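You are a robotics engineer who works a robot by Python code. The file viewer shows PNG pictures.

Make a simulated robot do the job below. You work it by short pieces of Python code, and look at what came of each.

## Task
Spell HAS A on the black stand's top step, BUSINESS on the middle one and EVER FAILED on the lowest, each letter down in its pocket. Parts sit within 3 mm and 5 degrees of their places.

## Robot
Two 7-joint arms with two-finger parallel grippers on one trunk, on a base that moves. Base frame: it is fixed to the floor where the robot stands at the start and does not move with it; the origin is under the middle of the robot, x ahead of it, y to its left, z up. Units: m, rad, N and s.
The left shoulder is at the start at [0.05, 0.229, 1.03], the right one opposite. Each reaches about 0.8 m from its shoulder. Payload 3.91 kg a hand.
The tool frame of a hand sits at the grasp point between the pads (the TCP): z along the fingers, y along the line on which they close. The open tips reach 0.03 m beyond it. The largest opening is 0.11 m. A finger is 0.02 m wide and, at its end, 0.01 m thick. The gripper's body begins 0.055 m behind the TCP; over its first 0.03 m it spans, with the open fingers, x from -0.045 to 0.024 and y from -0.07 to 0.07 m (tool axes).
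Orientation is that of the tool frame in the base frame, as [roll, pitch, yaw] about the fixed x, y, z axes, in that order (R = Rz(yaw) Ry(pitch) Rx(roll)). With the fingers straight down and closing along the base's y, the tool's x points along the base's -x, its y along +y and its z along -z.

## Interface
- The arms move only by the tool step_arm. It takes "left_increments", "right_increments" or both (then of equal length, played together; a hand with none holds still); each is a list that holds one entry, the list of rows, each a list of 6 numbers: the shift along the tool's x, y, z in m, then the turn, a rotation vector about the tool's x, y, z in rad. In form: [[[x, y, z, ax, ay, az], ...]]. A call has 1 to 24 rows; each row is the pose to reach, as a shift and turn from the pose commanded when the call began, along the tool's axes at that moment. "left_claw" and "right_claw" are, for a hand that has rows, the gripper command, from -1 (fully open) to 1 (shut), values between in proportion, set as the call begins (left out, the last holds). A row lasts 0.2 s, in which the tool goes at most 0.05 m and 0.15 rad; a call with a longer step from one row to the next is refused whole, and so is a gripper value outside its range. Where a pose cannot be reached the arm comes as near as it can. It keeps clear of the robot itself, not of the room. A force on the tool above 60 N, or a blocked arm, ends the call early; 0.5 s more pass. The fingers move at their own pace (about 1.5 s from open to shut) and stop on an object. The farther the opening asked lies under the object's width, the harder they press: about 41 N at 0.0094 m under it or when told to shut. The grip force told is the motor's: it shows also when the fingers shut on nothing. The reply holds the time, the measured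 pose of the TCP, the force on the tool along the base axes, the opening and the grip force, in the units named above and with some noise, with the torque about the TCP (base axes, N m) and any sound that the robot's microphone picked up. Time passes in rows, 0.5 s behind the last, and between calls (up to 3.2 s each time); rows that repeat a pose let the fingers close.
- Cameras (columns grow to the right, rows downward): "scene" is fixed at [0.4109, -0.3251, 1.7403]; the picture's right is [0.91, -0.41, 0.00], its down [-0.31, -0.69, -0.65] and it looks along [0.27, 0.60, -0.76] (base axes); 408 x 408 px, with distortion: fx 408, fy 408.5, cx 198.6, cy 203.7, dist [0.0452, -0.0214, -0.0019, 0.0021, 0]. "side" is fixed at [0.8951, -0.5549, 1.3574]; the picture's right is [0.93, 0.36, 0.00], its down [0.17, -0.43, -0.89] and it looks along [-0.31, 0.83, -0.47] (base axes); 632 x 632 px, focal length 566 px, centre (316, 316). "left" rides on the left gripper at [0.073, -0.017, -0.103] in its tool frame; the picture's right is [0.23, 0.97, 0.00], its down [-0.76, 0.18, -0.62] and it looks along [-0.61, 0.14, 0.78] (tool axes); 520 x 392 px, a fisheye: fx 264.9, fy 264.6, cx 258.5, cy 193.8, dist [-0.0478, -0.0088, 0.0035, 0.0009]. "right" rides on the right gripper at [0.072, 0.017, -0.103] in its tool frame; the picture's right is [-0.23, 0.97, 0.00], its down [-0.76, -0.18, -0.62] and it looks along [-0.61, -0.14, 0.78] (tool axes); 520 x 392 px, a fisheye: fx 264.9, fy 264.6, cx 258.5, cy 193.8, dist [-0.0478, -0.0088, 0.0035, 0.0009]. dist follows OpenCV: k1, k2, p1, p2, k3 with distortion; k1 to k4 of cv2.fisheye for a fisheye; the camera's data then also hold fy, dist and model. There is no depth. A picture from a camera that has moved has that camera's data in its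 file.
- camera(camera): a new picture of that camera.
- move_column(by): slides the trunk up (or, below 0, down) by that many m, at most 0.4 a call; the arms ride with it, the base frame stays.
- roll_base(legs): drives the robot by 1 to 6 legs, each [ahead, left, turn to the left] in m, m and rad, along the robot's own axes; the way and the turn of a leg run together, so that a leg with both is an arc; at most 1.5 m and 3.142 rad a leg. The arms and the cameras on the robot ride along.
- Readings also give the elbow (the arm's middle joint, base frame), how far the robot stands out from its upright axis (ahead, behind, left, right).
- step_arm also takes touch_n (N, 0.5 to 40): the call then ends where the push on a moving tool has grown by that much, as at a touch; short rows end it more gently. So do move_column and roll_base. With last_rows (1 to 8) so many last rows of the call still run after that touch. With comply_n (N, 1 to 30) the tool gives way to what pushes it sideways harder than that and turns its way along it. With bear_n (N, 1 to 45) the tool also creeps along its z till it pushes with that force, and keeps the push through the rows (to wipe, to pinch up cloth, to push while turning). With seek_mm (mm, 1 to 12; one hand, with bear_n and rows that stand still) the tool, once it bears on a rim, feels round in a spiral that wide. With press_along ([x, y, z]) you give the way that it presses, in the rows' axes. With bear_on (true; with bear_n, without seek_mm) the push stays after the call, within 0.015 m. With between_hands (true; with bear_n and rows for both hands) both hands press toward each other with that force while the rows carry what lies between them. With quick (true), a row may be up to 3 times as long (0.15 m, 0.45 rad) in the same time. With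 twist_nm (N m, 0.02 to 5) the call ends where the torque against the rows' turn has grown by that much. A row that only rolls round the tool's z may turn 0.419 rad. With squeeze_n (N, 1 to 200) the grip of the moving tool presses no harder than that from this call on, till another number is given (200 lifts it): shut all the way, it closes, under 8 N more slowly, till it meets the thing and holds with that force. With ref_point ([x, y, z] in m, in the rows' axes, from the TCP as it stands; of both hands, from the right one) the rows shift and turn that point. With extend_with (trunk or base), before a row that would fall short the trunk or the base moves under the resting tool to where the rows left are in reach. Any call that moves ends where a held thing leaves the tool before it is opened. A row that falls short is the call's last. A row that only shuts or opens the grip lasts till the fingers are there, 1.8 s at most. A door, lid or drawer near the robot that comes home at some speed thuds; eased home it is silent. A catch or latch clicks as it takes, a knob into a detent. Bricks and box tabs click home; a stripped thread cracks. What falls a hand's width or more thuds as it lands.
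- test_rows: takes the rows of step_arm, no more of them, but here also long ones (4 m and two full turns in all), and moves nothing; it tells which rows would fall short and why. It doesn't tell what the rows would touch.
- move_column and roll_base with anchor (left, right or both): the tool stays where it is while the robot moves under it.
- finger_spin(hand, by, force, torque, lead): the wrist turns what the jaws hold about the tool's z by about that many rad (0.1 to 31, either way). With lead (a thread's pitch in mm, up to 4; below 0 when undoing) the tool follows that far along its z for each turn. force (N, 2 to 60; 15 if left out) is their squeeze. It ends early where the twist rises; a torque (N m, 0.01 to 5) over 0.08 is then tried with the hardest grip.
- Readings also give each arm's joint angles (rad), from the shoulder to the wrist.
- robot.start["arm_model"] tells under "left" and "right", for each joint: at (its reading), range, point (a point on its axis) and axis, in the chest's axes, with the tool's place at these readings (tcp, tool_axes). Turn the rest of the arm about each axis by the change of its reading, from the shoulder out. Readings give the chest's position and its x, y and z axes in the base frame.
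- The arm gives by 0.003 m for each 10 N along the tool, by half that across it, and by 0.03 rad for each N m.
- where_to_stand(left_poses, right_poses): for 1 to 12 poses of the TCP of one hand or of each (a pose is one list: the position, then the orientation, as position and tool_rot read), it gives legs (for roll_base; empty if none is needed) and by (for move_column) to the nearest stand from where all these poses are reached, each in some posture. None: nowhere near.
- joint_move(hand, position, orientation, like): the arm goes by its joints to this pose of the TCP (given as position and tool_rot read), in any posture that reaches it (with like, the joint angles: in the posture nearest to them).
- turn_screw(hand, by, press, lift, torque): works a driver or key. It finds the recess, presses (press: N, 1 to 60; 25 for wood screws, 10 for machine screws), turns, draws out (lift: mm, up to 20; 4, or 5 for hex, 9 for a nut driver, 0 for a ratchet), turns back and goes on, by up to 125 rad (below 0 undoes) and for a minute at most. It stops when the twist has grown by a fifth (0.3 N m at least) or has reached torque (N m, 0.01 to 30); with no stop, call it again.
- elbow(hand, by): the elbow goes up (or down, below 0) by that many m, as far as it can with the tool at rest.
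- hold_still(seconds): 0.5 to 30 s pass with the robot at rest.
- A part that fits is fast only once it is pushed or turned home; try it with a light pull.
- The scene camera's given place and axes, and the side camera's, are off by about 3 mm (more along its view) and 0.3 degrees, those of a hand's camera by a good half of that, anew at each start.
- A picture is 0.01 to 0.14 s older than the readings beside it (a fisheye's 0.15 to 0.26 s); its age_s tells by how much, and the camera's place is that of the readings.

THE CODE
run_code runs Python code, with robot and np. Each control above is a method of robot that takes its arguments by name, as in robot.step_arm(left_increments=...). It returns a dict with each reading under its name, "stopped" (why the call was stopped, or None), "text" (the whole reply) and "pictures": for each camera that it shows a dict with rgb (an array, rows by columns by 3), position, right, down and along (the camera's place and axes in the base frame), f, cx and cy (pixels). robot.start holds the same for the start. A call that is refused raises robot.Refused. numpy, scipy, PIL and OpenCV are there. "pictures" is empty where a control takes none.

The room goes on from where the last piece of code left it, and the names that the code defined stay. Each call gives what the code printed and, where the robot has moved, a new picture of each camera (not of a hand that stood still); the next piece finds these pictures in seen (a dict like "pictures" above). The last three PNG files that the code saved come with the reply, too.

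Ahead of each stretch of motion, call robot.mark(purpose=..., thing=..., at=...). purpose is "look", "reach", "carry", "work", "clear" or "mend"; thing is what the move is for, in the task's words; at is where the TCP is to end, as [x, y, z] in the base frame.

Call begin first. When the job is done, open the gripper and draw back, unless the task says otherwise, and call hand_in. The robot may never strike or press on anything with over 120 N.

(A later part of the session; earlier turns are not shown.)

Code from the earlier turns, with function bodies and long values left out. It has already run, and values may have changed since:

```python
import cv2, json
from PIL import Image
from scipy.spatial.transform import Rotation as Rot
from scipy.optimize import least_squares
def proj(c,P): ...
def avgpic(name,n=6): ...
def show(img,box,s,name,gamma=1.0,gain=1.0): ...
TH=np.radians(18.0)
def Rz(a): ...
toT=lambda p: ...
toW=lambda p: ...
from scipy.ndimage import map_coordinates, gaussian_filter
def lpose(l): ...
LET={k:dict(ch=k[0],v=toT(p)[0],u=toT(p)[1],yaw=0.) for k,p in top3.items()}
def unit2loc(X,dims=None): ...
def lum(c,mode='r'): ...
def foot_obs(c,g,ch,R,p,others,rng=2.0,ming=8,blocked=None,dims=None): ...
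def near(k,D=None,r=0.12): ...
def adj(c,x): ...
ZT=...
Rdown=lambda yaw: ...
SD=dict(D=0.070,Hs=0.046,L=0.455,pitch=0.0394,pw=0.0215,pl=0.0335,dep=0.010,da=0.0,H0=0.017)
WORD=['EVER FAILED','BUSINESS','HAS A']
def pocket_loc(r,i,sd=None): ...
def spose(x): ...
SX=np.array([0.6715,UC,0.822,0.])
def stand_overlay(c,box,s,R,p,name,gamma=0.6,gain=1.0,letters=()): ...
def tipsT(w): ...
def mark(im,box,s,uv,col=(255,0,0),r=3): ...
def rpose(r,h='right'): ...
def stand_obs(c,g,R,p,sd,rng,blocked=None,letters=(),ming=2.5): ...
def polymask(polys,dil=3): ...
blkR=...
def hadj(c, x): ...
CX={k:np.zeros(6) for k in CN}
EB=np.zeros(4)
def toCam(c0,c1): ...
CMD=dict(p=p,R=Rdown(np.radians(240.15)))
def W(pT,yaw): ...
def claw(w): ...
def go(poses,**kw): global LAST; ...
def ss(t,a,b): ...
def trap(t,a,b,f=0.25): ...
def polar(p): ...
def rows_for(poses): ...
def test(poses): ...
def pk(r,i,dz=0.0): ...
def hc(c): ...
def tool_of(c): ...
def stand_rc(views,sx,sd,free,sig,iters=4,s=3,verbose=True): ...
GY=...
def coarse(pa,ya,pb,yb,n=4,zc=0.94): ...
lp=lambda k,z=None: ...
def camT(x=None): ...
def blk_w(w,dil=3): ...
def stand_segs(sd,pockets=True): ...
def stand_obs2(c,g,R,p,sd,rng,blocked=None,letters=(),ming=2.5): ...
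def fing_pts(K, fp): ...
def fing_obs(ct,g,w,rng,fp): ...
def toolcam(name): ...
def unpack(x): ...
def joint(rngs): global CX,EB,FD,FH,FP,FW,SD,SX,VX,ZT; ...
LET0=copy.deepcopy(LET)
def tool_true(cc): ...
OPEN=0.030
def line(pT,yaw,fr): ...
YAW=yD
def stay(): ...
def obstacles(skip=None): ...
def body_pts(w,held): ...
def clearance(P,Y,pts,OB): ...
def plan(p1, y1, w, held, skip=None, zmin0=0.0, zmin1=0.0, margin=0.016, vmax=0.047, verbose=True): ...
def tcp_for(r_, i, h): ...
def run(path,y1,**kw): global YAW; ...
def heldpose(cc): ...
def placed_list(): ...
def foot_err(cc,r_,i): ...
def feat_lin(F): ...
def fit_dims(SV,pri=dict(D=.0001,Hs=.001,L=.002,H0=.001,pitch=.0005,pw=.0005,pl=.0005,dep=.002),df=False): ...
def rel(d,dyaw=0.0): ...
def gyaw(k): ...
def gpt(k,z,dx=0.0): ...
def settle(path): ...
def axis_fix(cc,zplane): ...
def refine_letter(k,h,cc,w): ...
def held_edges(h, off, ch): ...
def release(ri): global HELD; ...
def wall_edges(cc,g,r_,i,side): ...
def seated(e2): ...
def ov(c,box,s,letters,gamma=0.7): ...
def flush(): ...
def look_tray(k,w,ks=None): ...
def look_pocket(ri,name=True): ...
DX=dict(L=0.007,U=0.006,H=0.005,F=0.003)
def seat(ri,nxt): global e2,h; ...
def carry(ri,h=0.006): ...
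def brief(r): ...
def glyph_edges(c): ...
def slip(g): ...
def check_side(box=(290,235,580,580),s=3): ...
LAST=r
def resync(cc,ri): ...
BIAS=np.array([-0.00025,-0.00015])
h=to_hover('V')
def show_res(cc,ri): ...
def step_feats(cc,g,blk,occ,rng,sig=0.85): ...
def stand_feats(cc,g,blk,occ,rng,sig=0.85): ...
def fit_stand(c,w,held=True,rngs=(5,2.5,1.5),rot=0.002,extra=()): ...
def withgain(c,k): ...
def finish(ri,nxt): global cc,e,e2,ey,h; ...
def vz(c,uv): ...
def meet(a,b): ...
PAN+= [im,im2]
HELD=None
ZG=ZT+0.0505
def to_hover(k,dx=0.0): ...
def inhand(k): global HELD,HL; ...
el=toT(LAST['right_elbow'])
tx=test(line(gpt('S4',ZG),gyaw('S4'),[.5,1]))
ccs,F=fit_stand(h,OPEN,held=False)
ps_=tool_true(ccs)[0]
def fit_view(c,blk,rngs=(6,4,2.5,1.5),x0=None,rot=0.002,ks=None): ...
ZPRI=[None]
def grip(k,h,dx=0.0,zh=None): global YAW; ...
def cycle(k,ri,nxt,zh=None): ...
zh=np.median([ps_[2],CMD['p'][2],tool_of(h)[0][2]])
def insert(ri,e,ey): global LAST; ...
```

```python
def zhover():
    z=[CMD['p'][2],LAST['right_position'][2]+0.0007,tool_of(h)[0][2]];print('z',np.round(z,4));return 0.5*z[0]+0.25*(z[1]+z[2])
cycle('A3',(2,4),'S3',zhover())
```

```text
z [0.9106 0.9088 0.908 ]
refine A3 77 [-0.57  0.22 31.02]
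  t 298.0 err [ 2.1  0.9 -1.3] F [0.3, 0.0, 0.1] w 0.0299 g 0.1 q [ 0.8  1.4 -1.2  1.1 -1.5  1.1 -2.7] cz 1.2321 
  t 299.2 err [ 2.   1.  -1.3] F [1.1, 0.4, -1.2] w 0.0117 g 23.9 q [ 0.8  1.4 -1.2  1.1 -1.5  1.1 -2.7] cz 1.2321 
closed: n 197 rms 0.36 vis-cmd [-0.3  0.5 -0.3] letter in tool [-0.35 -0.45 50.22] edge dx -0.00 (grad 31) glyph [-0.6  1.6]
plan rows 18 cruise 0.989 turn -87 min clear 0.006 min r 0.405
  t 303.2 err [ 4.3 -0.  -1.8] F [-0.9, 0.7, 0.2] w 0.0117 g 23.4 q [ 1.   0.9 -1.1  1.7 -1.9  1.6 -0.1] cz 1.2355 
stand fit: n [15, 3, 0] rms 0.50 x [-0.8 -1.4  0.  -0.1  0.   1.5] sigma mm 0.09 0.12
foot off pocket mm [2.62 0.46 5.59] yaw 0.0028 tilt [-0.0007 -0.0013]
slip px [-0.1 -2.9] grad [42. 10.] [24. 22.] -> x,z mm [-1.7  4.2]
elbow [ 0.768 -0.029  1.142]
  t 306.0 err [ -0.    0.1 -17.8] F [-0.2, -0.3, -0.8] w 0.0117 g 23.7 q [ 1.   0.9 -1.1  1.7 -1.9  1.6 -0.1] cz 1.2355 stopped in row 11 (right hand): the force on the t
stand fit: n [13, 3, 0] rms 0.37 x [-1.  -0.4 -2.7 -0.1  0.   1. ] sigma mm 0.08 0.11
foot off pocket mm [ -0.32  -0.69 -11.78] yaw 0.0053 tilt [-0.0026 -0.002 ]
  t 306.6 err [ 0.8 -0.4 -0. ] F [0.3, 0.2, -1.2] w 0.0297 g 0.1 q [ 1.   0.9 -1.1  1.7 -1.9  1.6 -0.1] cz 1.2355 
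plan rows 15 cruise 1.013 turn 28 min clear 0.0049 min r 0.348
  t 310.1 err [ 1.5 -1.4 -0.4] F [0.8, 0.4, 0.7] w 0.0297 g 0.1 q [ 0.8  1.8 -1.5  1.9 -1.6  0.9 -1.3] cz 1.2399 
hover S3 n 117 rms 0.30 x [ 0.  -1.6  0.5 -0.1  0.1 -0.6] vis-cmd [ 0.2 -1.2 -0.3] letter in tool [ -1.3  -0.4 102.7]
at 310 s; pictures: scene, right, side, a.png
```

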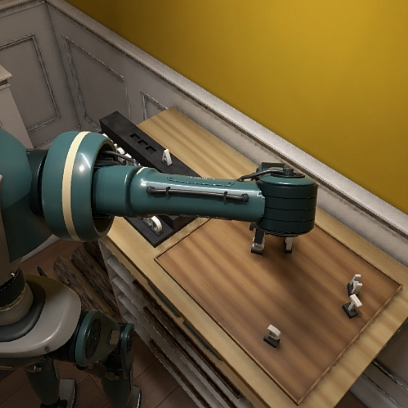

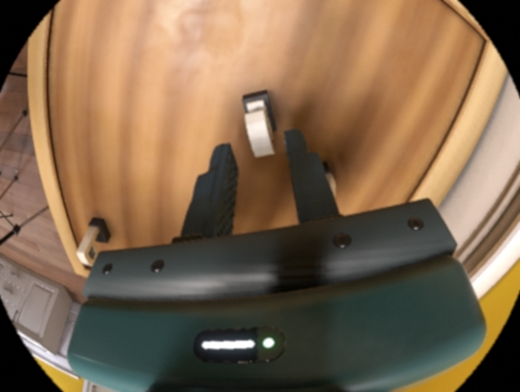

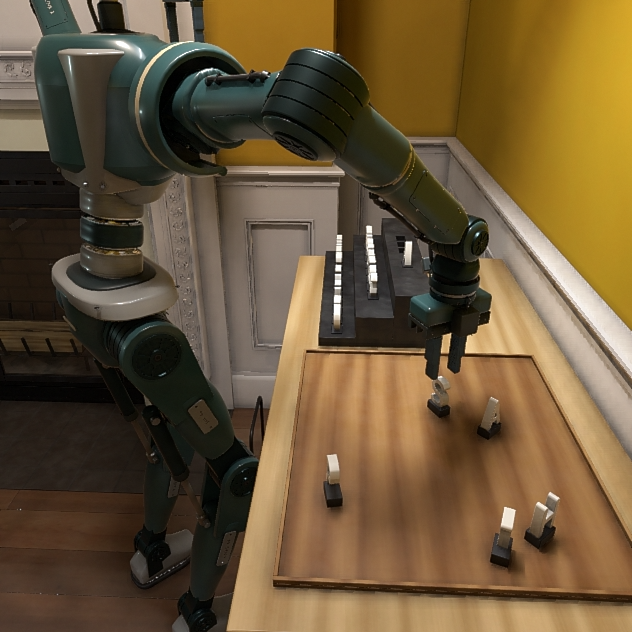

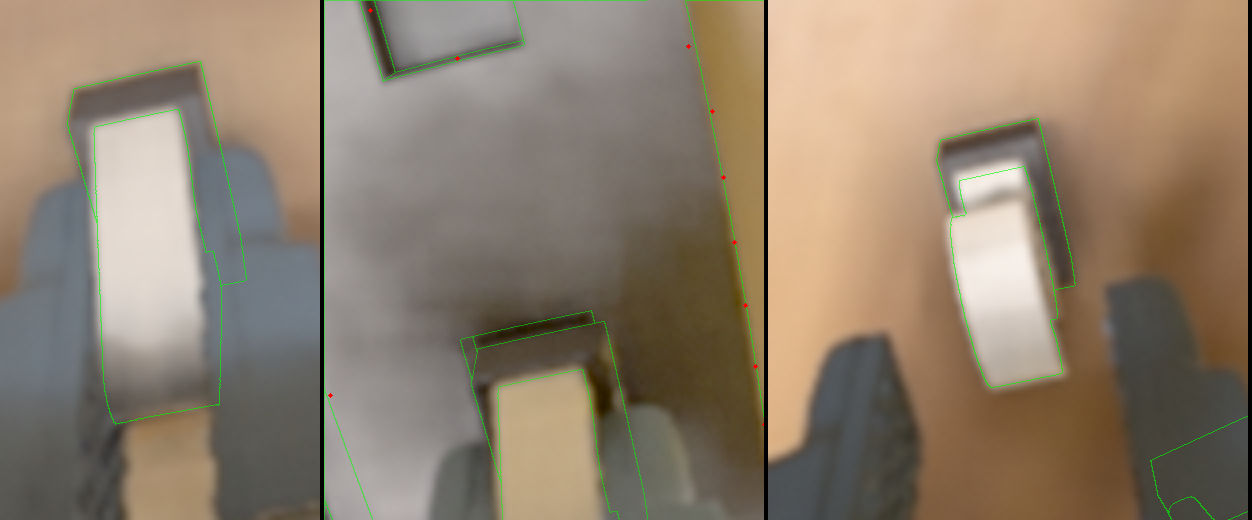

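```python
cycle('S3',(2,2),'A2',zhover())
```

```text
z [0.9081 0.9087 0.9076]
refine S3 79 [ 0.    0.   15.48]
  t 311.5 err [2.8 0.  0.6] F [0.2, -0.6, -0.8] w 0.0297 g 0.2 q [ 0.8  1.7 -1.5  1.8 -1.6  0.8 -1.3] cz 1.2399 
  t 312.7 err [2.8 0.  0.6] F [0.9, -0.5, -0.6] w 0.0119 g 25.1 q [ 0.8  1.7 -1.5  1.8 -1.6  0.8 -1.3] cz 1.2399 
closed: n 90 rms 0.38 vis-cmd [-0.   0.3  0.3] letter in tool [-0.24 -0.12 50.81] edge dx -0.07 (grad 40) glyph [-2.2 -1. ]
plan rows 18 cruise 1.033 turn -29 min clear 0.006 min r 0.35
  t 316.9 err [ 1.  -0.1  0.9] F [-0.2, 1.0, -0.9] w 0.0119 g 24.8 q [ 1.1  0.7 -1.1  1.5 -1.9  1.7 -0.1] cz 1.2377 
stand fit: n [17, 5, 3] rms 0.27 x [ 0.6 -0.7 -1.   0.   0.1  2.2] sigma mm 0.07 0.14
foot off pocket mm [ 0.24 -0.89  5.89] yaw 0.0055 tilt [-0.0003 -0.0035]
slip px [-0.9  0.8] grad [44.  8.] [30. 16.] -> x,z mm [ 1.7 -2.6]
elbow [0.77  0.048 1.126]
  t 319.7 err [ -0.2   0.4 -16.3] F [-0.4, -0.2, -0.2] w 0.0119 g 24.6 q [ 1.1  0.7 -1.1  1.5 -2.   1.6 -0.1] cz 1.2376 stopped in row 11 (right hand): the force on the t
stand fit: n [13, 5, 2] rms 0.28 x [ 0.1 -0.1 -1.   0.5  0.   4.4] sigma mm 0.08 0.10
foot off pocket mm [ -0.19  -0.17 -10.7 ] yaw 0.0077 tilt [-0.001  -0.0035]
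  t 320.2 err [ 0.6 -0.8  0.3] F [-0.4, 0.0, 0.3] w 0.03 g 0.0 q [ 1.1  0.7 -1.1  1.5 -2.   1.6 -0.1] cz 1.2377 
plan rows 18 cruise 1.015 turn -45 min clear 0.005 min r 0.387
  t 324.2 err [ 0.9 -0.5 -0.1] F [0.1, 0.5, -0.2] w 0.03 g 0.0 q [ 0.7  1.7 -1.3  1.5 -1.4  1.  -0.3] cz 1.2353 
hover A2 n 102 rms 0.31 x [ 0.3 -3.1  0.9  0.1  0.   3.9] vis-cmd [ 1.8 -1.6  1. ] letter in tool [ -0.9  -0.4 104. ]
at 324 s; pictures: scene, right, side, a.png
```

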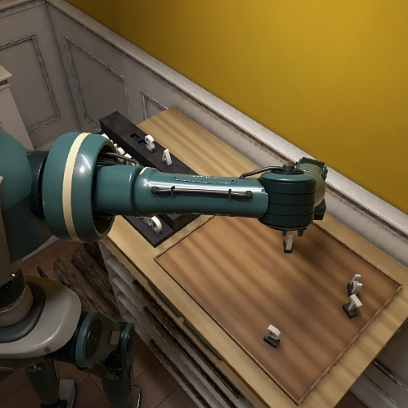

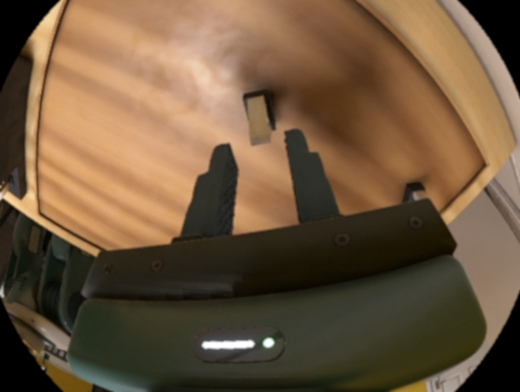

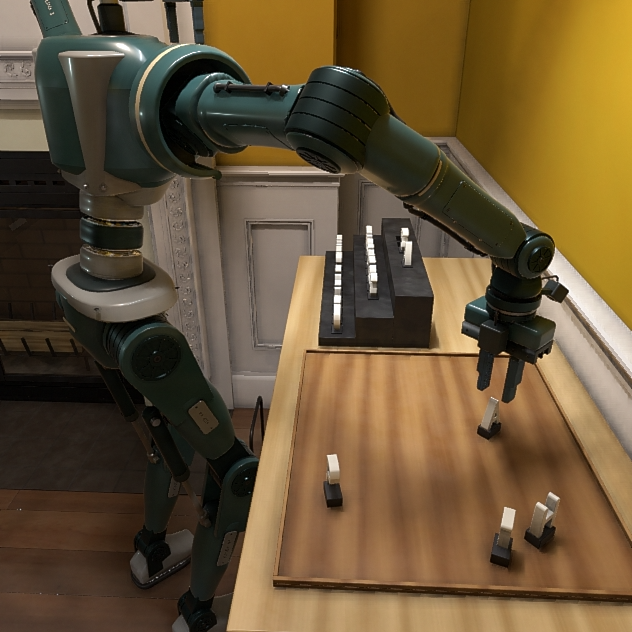

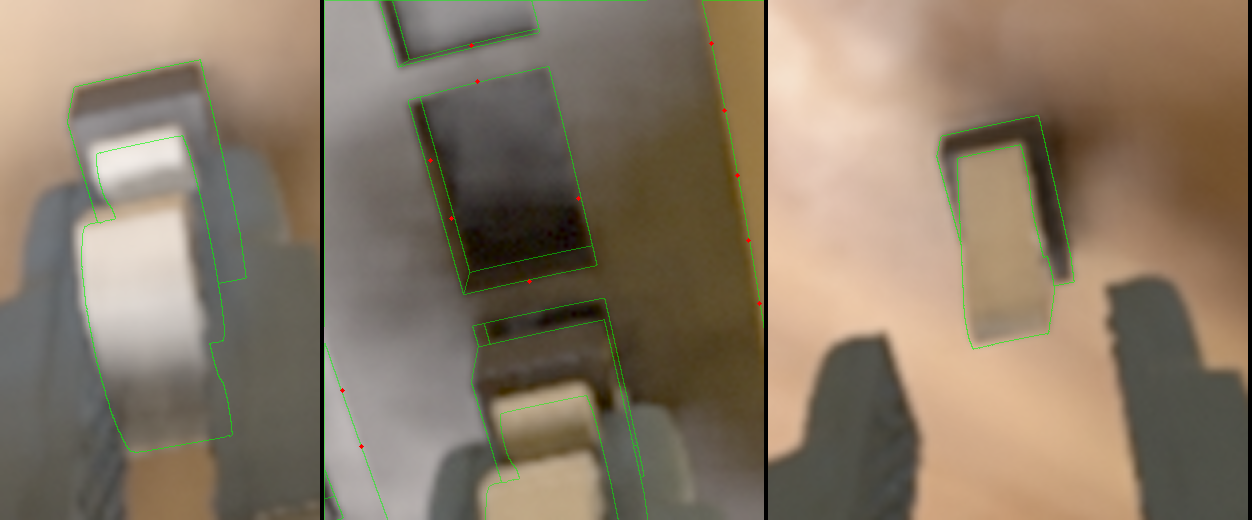

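```python
cycle('A2',(2,1),'H',zhover())
```

```text
z [0.9095 0.909  0.9086]
refine A2 72 [ 0.05 -0.    0.  ]
  t 325.6 err [-0.1  1.2 -0.5] F [0.4, -0.5, 0.3] w 0.03 g 0.1 q [ 0.6  1.6 -1.4  1.4 -1.3  0.9 -0.4] cz 1.2353 
  t 326.8 err [-1.5 -1.   0.3] F [0.0, 0.0, 0.5] w 0.0117 g 24.3 q [ 0.6  1.6 -1.4  1.4 -1.3  0.9 -0.4] cz 1.2353 
closed: n 45 rms 0.22 vis-cmd [ 0.1 -0.4  0.3] letter in tool [ 0.2  -0.34 50.8 ] edge dx -0.07 (grad 14) glyph [-1.  -0.7]
plan rows 21 cruise 1.037 turn 45 min clear 0.0058 min r 0.39
  t 331.5 err [-0.2  2.   0.2] F [0.7, -0.1, -0.1] w 0.0117 g 23.2 q [ 1.2  0.5 -1.2  1.4 -1.9  1.7 -0.1] cz 1.2377 
stand fit: n [19, 1, 4] rms 0.33 x [ 0.3 -1.3 -1.  -0.   0.2  1.6] sigma mm 0.07 0.19
foot off pocket mm [-0.9   0.81  5.69] yaw 0.0008 tilt [0.0005 0.0011]
slip px [ 0.  -0.2] grad [31. 43.] [23. 17.] -> x,z mm [-0.1  0.3]
elbow [0.761 0.089 1.137]
  t 334.3 err [ -0.8  -0.7 -17. ] F [0.6, -0.2, 0.9] w 0.0117 g 23.5 q [ 1.1  0.5 -1.2  1.4 -2.   1.6 -0.1] cz 1.2376 stopped in row 12 (right hand): the force on the t
stand fit: n [13, 1, 3] rms 0.25 x [-0.4 -1.1 -1.  -0.6  0.2  1.7] sigma mm 0.08 0.21
foot off pocket mm [ -0.32  -0.42 -11.64] yaw 0.0013 tilt [-0.0007  0.0014]
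  t 335.1 err [-0.1 -1.4  0.7] F [-0.4, 0.8, -1.1] w 0.0297 g 0.1 q [ 1.1  0.5 -1.2  1.4 -2.   1.6 -0.1] cz 1.2377 
plan rows 23 cruise 1.014 turn -50 min clear 0.0049 min r 0.385
  t 340.1 err [ 2.9 -0.3 -0.1] F [0.2, -0.3, -0.3] w 0.0297 g 0.1 q [ 0.8  1.7 -1.7  0.8 -0.8  1.  -1.1] cz 1.235 
hover H n 98 rms 0.37 x [-0.1 -2.6  1.4 -0.   0.   0. ] vis-cmd [ 2.1 -1.7  1.5] letter in tool [ -6.8  -1.2 104.5]
at 340 s; pictures: scene, right, side, a.png
```

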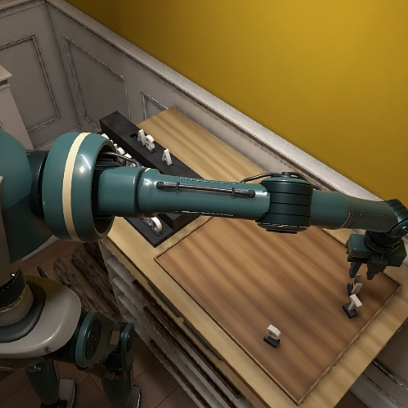

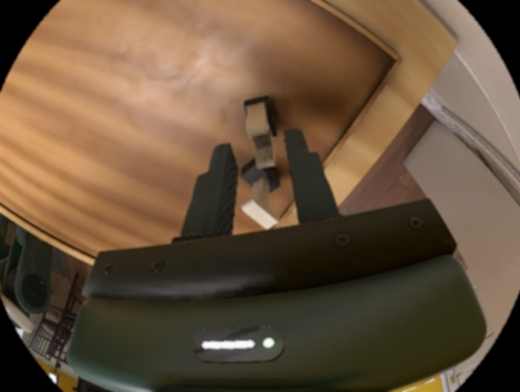

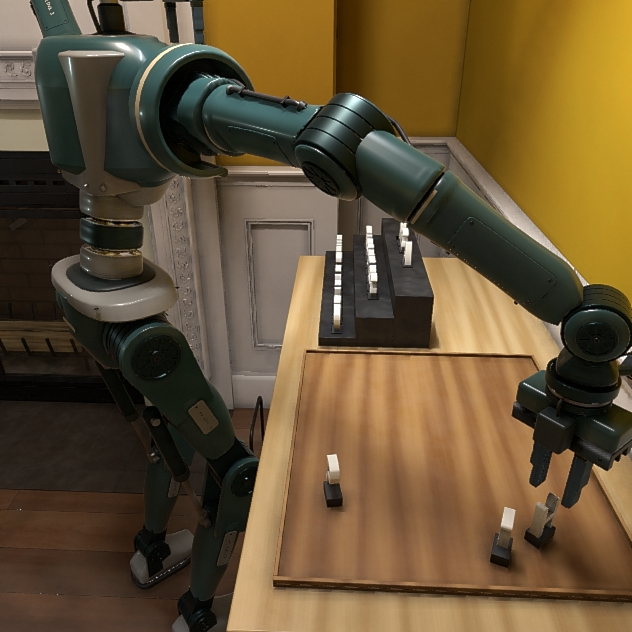

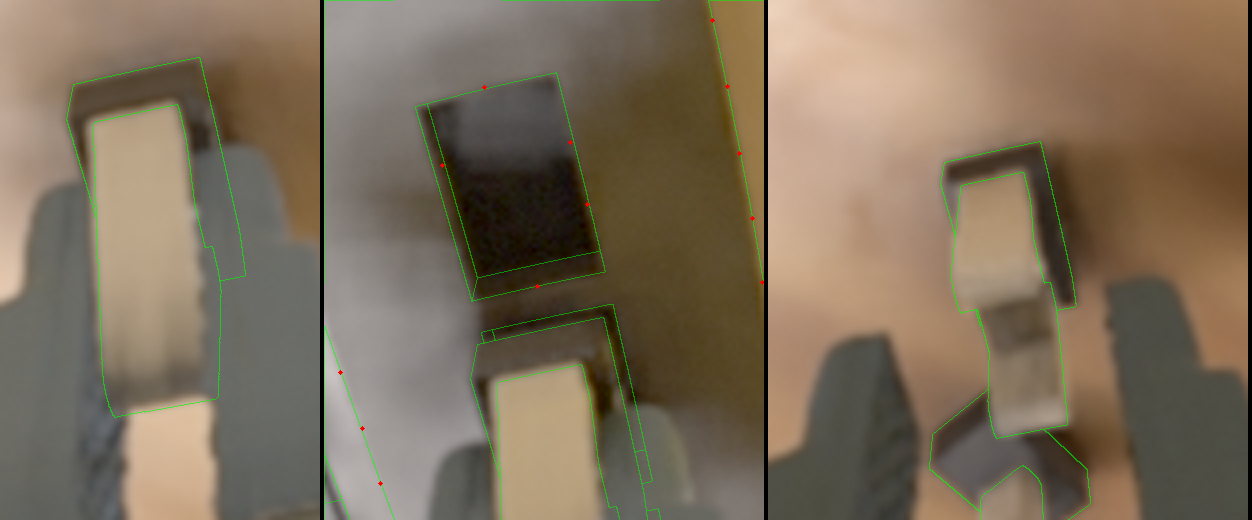

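```python
tx=test(line(gpt('H',ZG,0.005),gyaw('H'),[.5,1]));print(tx)
if 'every row' in tx and grip('H',h,0.005,zhover()) is not None and 0.0095<LAST['right_width']<0.0135:
    cc,e,ey=carry((2,0),0.016);slip(cc);show_res(cc,(2,0))
    box=(100,0,400,220);im=stand_overlay(cc,box,3,*spose(SX),None,0.5,1.5,letters=[heldpose(cc)]);mark(im,box,3,HELD['F'][:,5:7],r=2);PAN.append(im)
flush()
```

```text
every row is in reach
z [0.91   0.909  0.9085]
refine H 59 [-0.03 -0.13 14.03]
  t 341.4 err [-0.7  1.4 -1.2] F [0.5, 0.2, 0.2] w 0.0297 g 0.0 q [ 0.7  1.5 -1.9  0.6 -0.5  1.  -1.2] cz 1.235 
  t 342.6 err [-0.9  1.2 -1. ] F [-0.4, 0.2, 0.1] w 0.0114 g 24.2 q [ 0.7  1.5 -1.9  0.6 -0.5  1.  -1.2] cz 1.235 
closed: n 43 rms 0.27 vis-cmd [ 0.4 -0.6  0.3] letter in tool [-4.93 -0.71 50.8 ] edge dx -0.00 (grad 16) glyph [-1.   6.8]
plan rows 24 cruise 1.035 turn 49 min clear 0.0058 min r 0.389
  t 348.0 err [-2.7  0.7 -0.7] F [-0.1, 0.2, 0.0] w 0.0114 g 24.2 q [ 1.2  0.4 -1.2  1.2 -2.   1.7 -0.1] cz 1.2387 
stand fit: n [21, 0, 0] rms 0.25 x [-1.3 -0.  -0.5 -0.2 -3.  -2.3] sigma mm 0.10 3.01
foot off pocket mm [-1.55  1.46 15.18] yaw -0.0033 tilt [-0.0015  0.001 ]
slip px [-0.1 -0.1] grad [29. 14.] [24. 16.] -> x,z mm [0.1 0. ]
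at 348 s; pictures: scene, right, side, a.png
```

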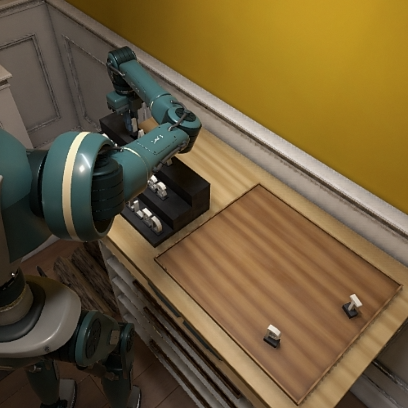

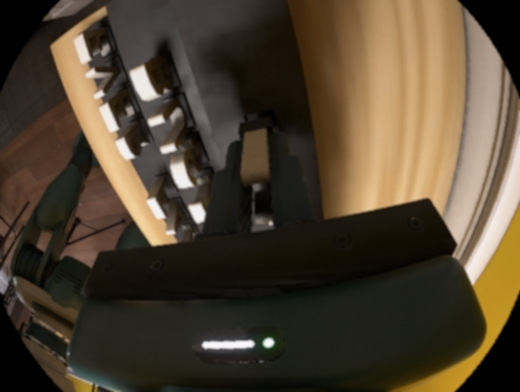

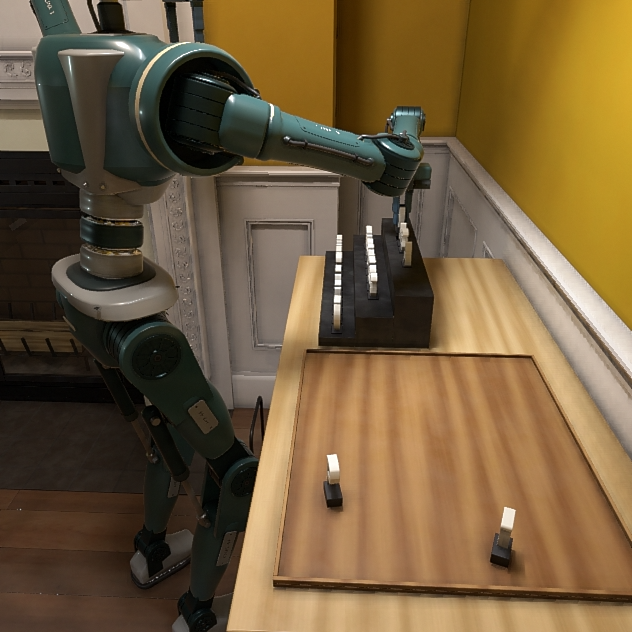

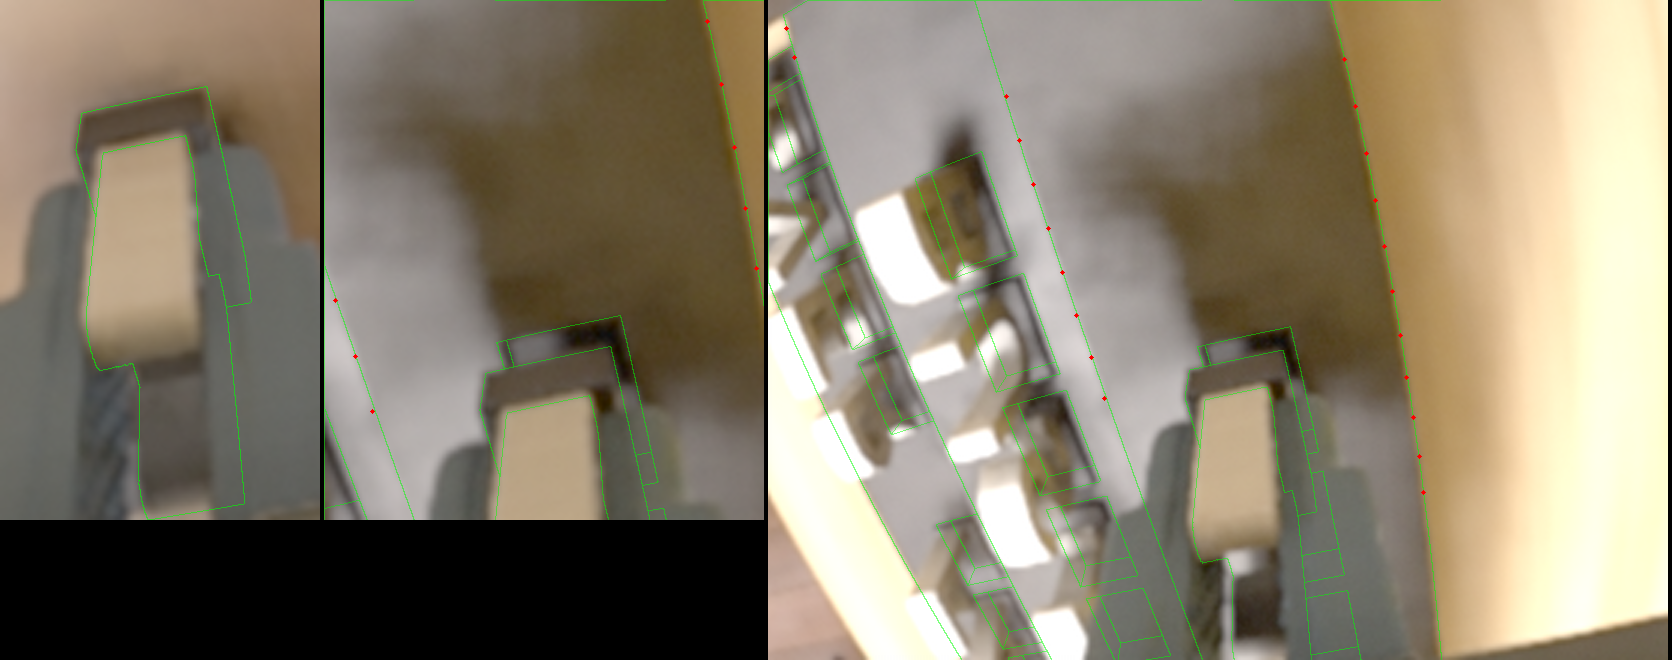

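```python
g=avgpic('right',10);cc,F=fit_stand(g,0.012);Rs,ps=spose(SX);C=pocket_loc(2,0)
ys=np.arange(0.004,-0.0035,-0.0001)
for xr in((0.002,0.009),(-0.008,-0.002)):
    P=np.array([[C+[x,SD['pl']/2+y,0] for x in np.linspace(*xr,10)] for y in ys]);uv=proj(cc,P.reshape(-1,3)@Rs.T+ps).reshape(len(ys),10,2)
    pr=map_coordinates(g['rgb'][...,0 if xr[0]>0 else 2],[uv[...,1],uv[...,0]],order=3).mean(1);gr=gaussian_filter(np.gradient(pr),2)
    print(xr,'rim at mm',ys[np.abs(gr).argmax()]*1e3,np.round(pr[::5]))
e,ey,tl=foot_err(cc,2,0);print(e*1e3)
PAN.append(stand_overlay(cc,(230,95,290,145),14,*spose(SX),None,0.7,3.0,letters=[heldpose(cc)]));flush()
```

```text
stand fit: n [21, 0, 0] rms 0.26 x [-1.3 -0.  -0.4 -0.2 -3.  -2.5] sigma mm 0.10 3.01
(0.002, 0.009) rim at mm -0.299999999999993 [20. 20. 19. 19. 19. 19. 18. 16. 13.  9.  5.  3.  2.  2.  2.]
(-0.008, -0.002) rim at mm -0.39999999999999236 [ 4.  5.  5.  5.  6.  6.  7. 10. 15. 21. 27. 30. 31. 31. 31.]
[-1.5518  1.4719 15.2112]
at 348 s; pictures: a.png
```

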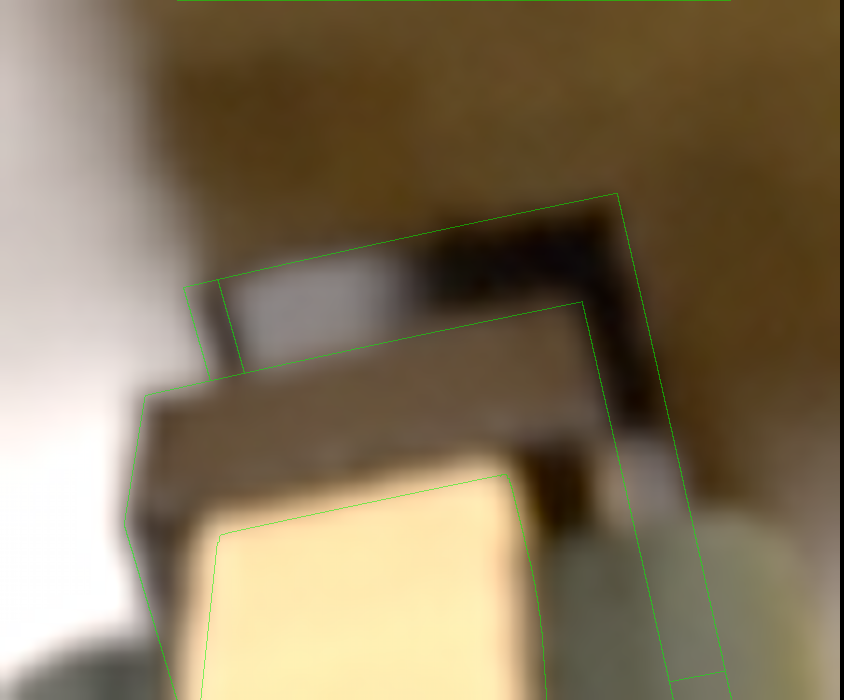

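```python
e=e+[0,0.0002,0];hh=e[2];d=(BIAS-e[:2])*0.95
zs=[hh-0.002,0.009,0.005,0.002,-0.001,-0.004,-0.007,-0.0093,-0.0108,-0.0122,-0.0136,-0.015,-0.0164]
poses=[rel([d[0],d[1],z-hh]) for z in zs];r=go(poses,touch_n=4)
cc,e2,ey2=look_pocket((2,0));CMD['p']=axis_fix(cc,pk(2,0)[2]-0.01)
if seated(e2): release((2,0))
flush()
```

```text
t 349.9 err [  0.4  -0.7 -17.4] F [1.1, 0.0, 0.2] w 0.0114 g 24.1 q [ 1.2  0.4 -1.2  1.2 -2.   1.6 -0.1] cz 1.2387 stopped in row 7 (right hand): the force on the to
stand fit: n [19, 0, 0] rms 0.15 x [-0.2  0.  -1.3 -0.2 -1.   0.8] sigma mm 0.06 3.01
foot off pocket mm [-0.33 -0.11 -1.65] yaw -0.0018 tilt [-0.0009  0.0019]
at 350 s; pictures: scene, right, side, a.png
```

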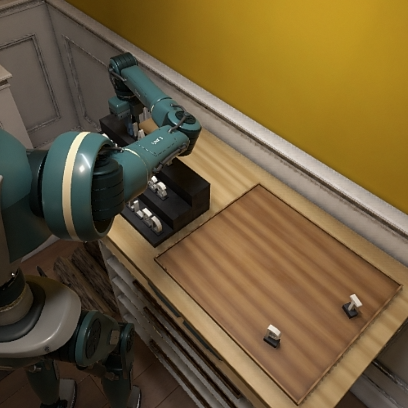

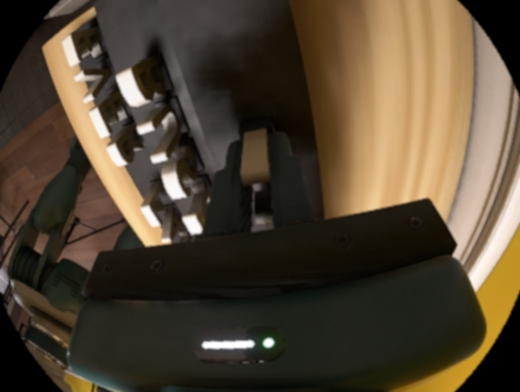

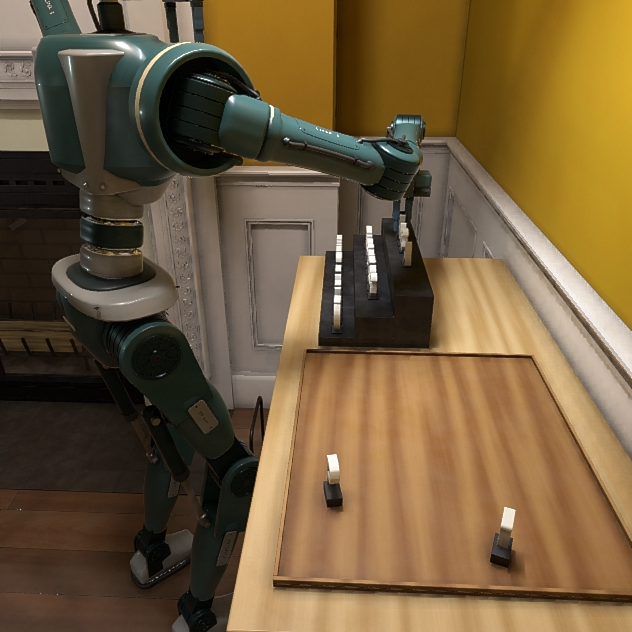

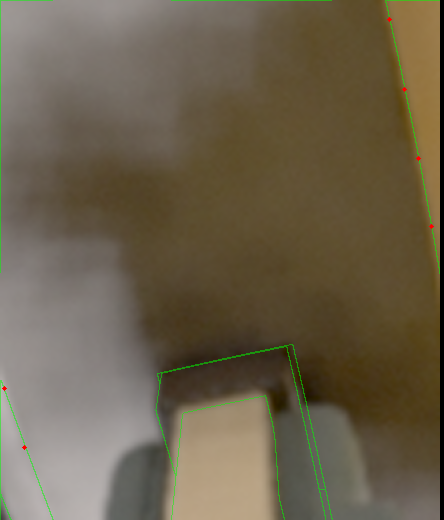

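```python
robot.mark(purpose='work',thing='letter H',at=list(toW(tcp_for(2,0,-0.011))))
r=LAST=robot.step_arm(right_increments=[[[0,0,0,0,0,0]]*3],bear_n=6,seek_mm=2)
print([l for l in r['text'].split('\n') if 'since the first' in l or 'right_mean' in l or 'right_width' in l],r['stopped'])
cc,e2,ey2=look_pocket((2,0));slip(cc);resync(cc,(2,0))
if seated(e2): release((2,0))
flush()
```

```text
['right_mean force: [1.48, -0.8, 4.48]', 'right_width: 0.0114', 'the right tool went since the first touch: [0.0, -0.0015, 0.0003]'] stopped in row 3 (right hand): it sank and bears again, or is held from two sides; the commanded pose is now the measured one
stand fit: n [17, 0, 0] rms 0.12 x [-0.4 -0.  -0.8 -0.9 -1.8 -0.4] sigma mm 0.07 3.02
foot off pocket mm [ -0.37   0.46 -11.78] yaw -0.0021 tilt [-0.0126 -0.0116]
slip px [-0.1 -6.9] grad [29. 14.] [14.  9.] -> x,z mm [-3.9  9. ]
R off [ 0.0133 -0.0102 -0.0025]
  t 356.7 err [-0.5 -3.5  0.4] F [-0.3, 0.5, 0.4] w 0.0303 g 0.0 q [ 1.2  0.4 -1.2  1.2 -2.   1.6 -0.1] cz 1.2387
at 357 s; pictures: scene, right, side, a.png
```

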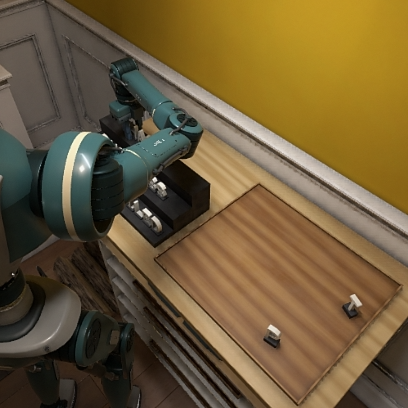

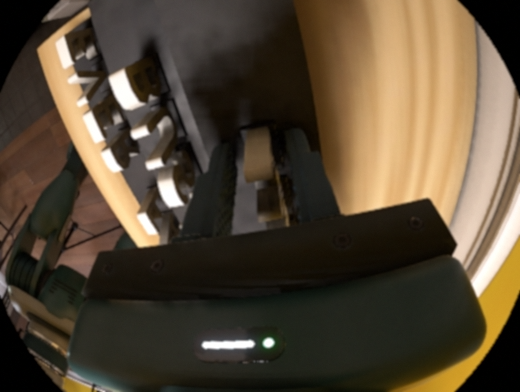

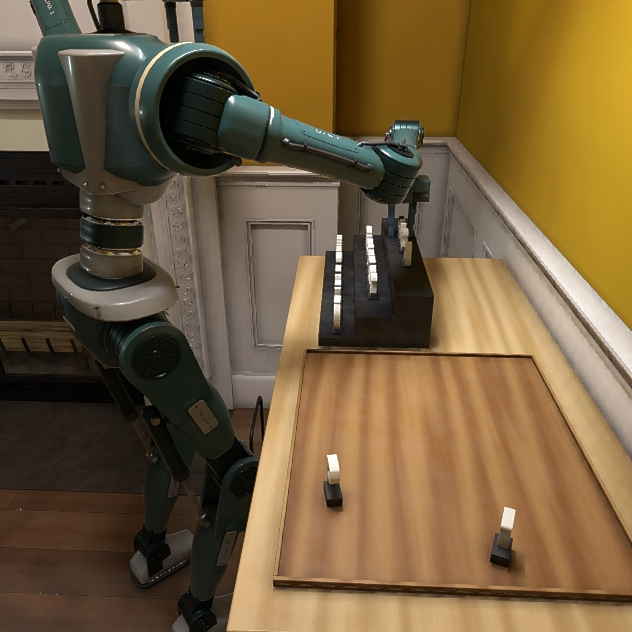

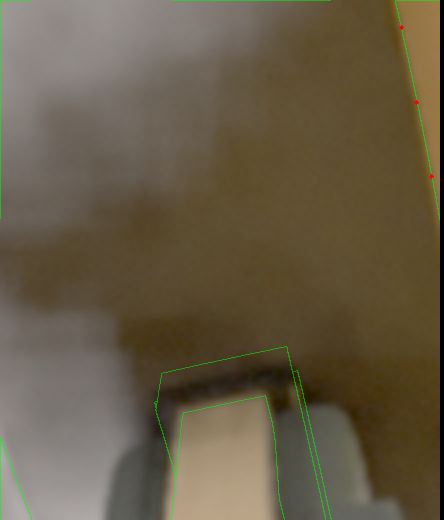

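```python
from scipy.spatial.transform import Slerp
p0=toT(CMD['p']);p1=np.array([0.585,0.35,1.13]);R1=Rdown(TH+np.pi)@Rot.from_rotvec([0,-np.radians(18),0]).as_matrix();print(toT(R1[:,2]))
N=20;t=np.arange(1,N+1)/N;s=trap(t,0.2,1,0.25);z=p0[2]+0.09*ss(t,0,0.35)+(p1[2]-p0[2]-0.09)*ss(t,0.2,1)
sl=Slerp([0,1],Rot.from_matrix([CMD['R'],R1]))
path=[(toW([p0[0]+(p1[0]-p0[0])*a,p0[1]+(p1[1]-p0[1])*a,b]),sl(float(np.clip(a,0,1))).as_matrix()) for a,b in zip(s,z)]
print(np.round([toT(p)-p0 for p,R in path[:7]],3));tx=test(path);print(tx)
if 'every row' in tx and toT(R1[:,2])[0]>0:
    robot.mark(purpose='clear',thing='letter H',at=list(path[-1][0]))
    r=go(path+path[-1:])
    gf=avgpic('right',8);im=show(gf['rgb'],(60,20,470,260),4,None,0.7);Image.fromarray(im[::-1,::-1]).save('b.png')
```

```text
[ 0.309  -0.     -0.9511]
[[-0.     0.     0.005]
 [-0.     0.     0.018]
 [-0.     0.     0.035]
 [-0.     0.     0.055]
 [-0.002 -0.001  0.073]
 [-0.009 -0.003  0.089]
 [-0.021 -0.008  0.099]]
every row is in reach
  t 361.1 err [ 1.1 -2.5  2.2] F [-0.2, 0.2, -0.5] w 0.0303 g 0.1 q [ 1.9  0.4 -1.6  2.1 -1.5  1.7 -0.7] cz 1.2359
at 361 s; pictures: scene, right, side, b.png
```

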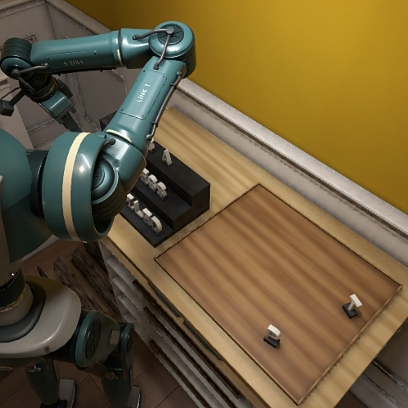

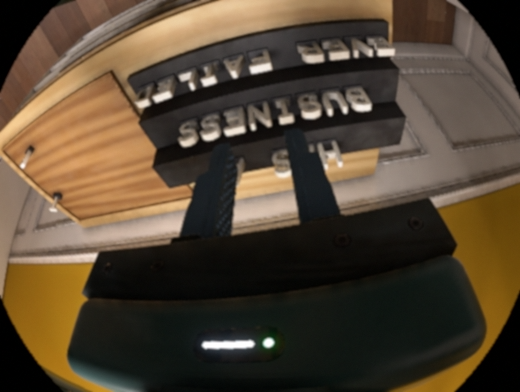

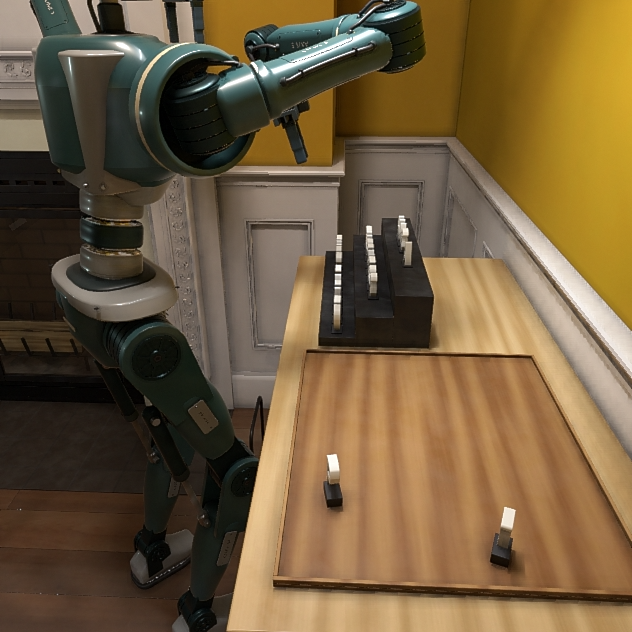

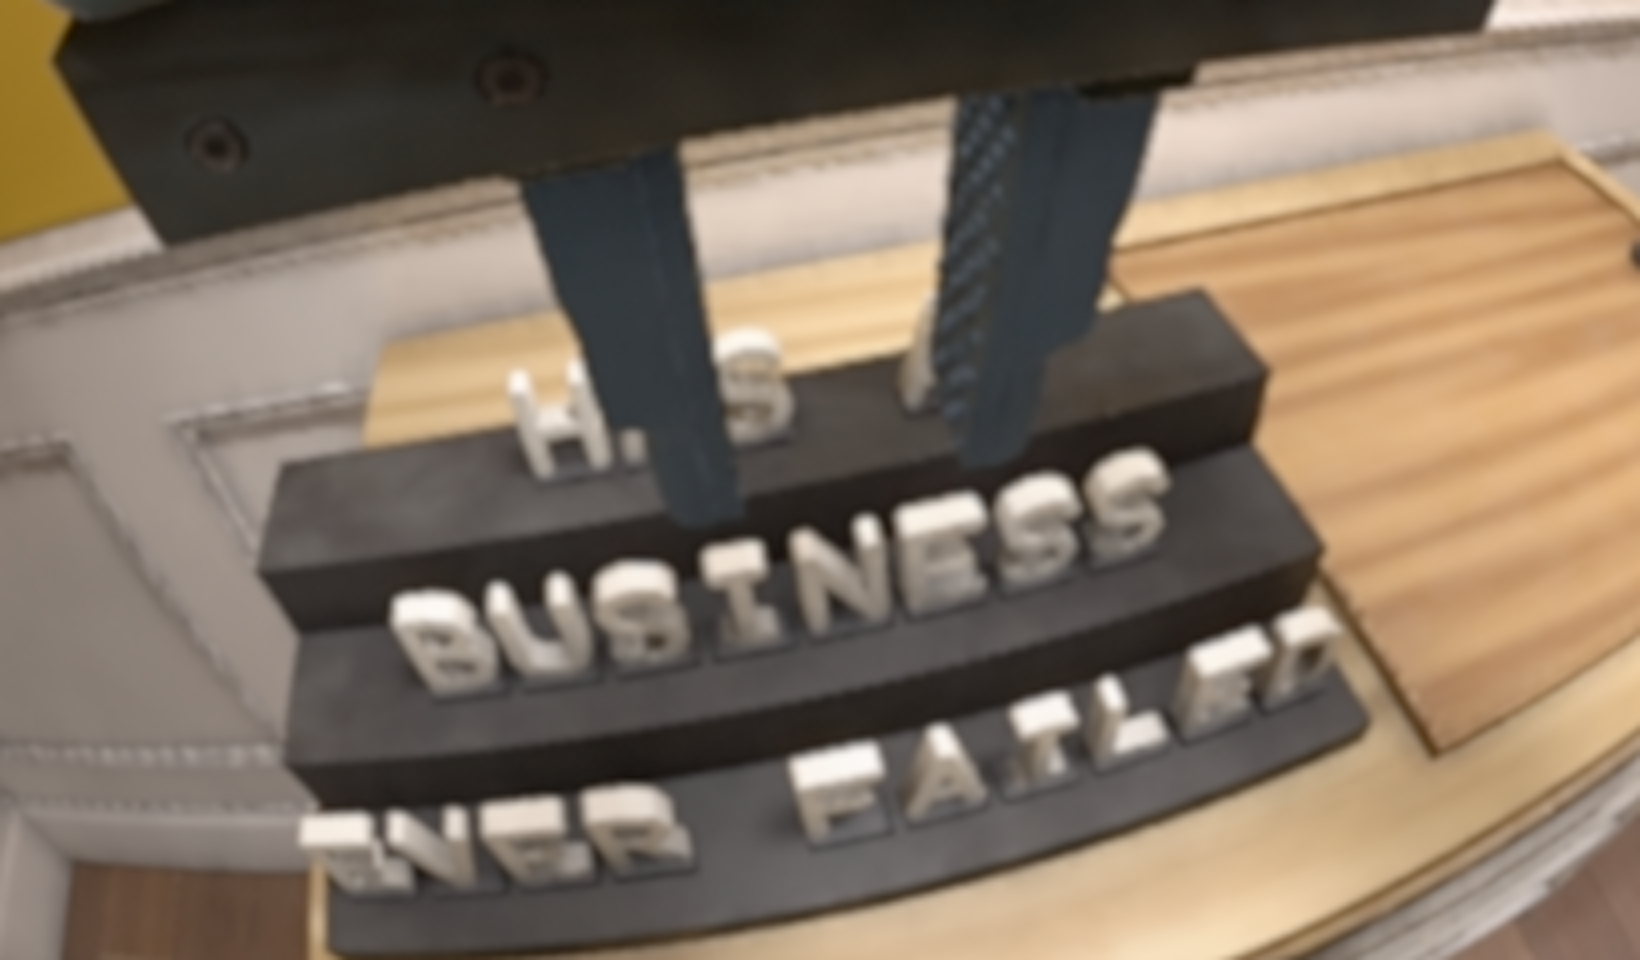

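```python
r=go(stay(),right_claw=-1)
SD['dep']=0.011
gf=avgpic('right',8);ccf=hc(gf)
x=np.zeros(6)
for rng in(3,2,1.5):
    c_=adj(ccf,x);I,Ts,Nn,uv,o=stand_obs2(c_,lum(gf),*spose(SX),SD,rng,blkR,placed_list());E=stand_segs(SD);Rs,ps=spose(SX);P=(E[I,0]+(E[I,1]-E[I,0])*Ts[:,None])@Rs.T+ps
    x=least_squares(lambda x:np.r_[((proj(adj(ccf,x),P)-uv)*Nn).sum(1)+EB[2]*o,x/0.004],x,loss='soft_l1',f_scale=0.3,x_scale=1e-3).x
print(x*1e3)
box=(120,15,415,195);im=ov(adj(ccf,x),box,5,placed_list(),0.7)[::-1,::-1];Image.fromarray(im).save('a.png')
s_=avgpic('side',4);SA=hadj(s_,CX['side'])
Image.fromarray(np.hstack([ov(SA,(312,205,440,350),6,placed_list(),0.7),cv2.resize(ov(SA,(310,440,530,580),3,[(LET0[k]['ch'],*lpose(LET0[k])) for k in 'PT']),None,fx=1,fy=1).copy().repeat(1,0)[:0].reshape(870,0,3) if False else np.pad(ov(SA,(310,440,530,580),3,[(LET0[k]['ch'],*lpose(LET0[k])) for k in 'PT']),((0,450),(0,0),(0,0)))])).save('b.png')
```

```text
t 362.5 err [ 1.2 -2.5  2.3] F [0.1, 0.1, 0.3] w 0.1096 g 0.0 q [ 1.9  0.4 -1.6  2.1 -1.5  1.7 -0.7] cz 1.2359 
[ 0.1024 -0.1205  0.6248 -2.0958  1.1405 -0.8778]
at 363 s; pictures: scene, right, side, a.png, b.png
```

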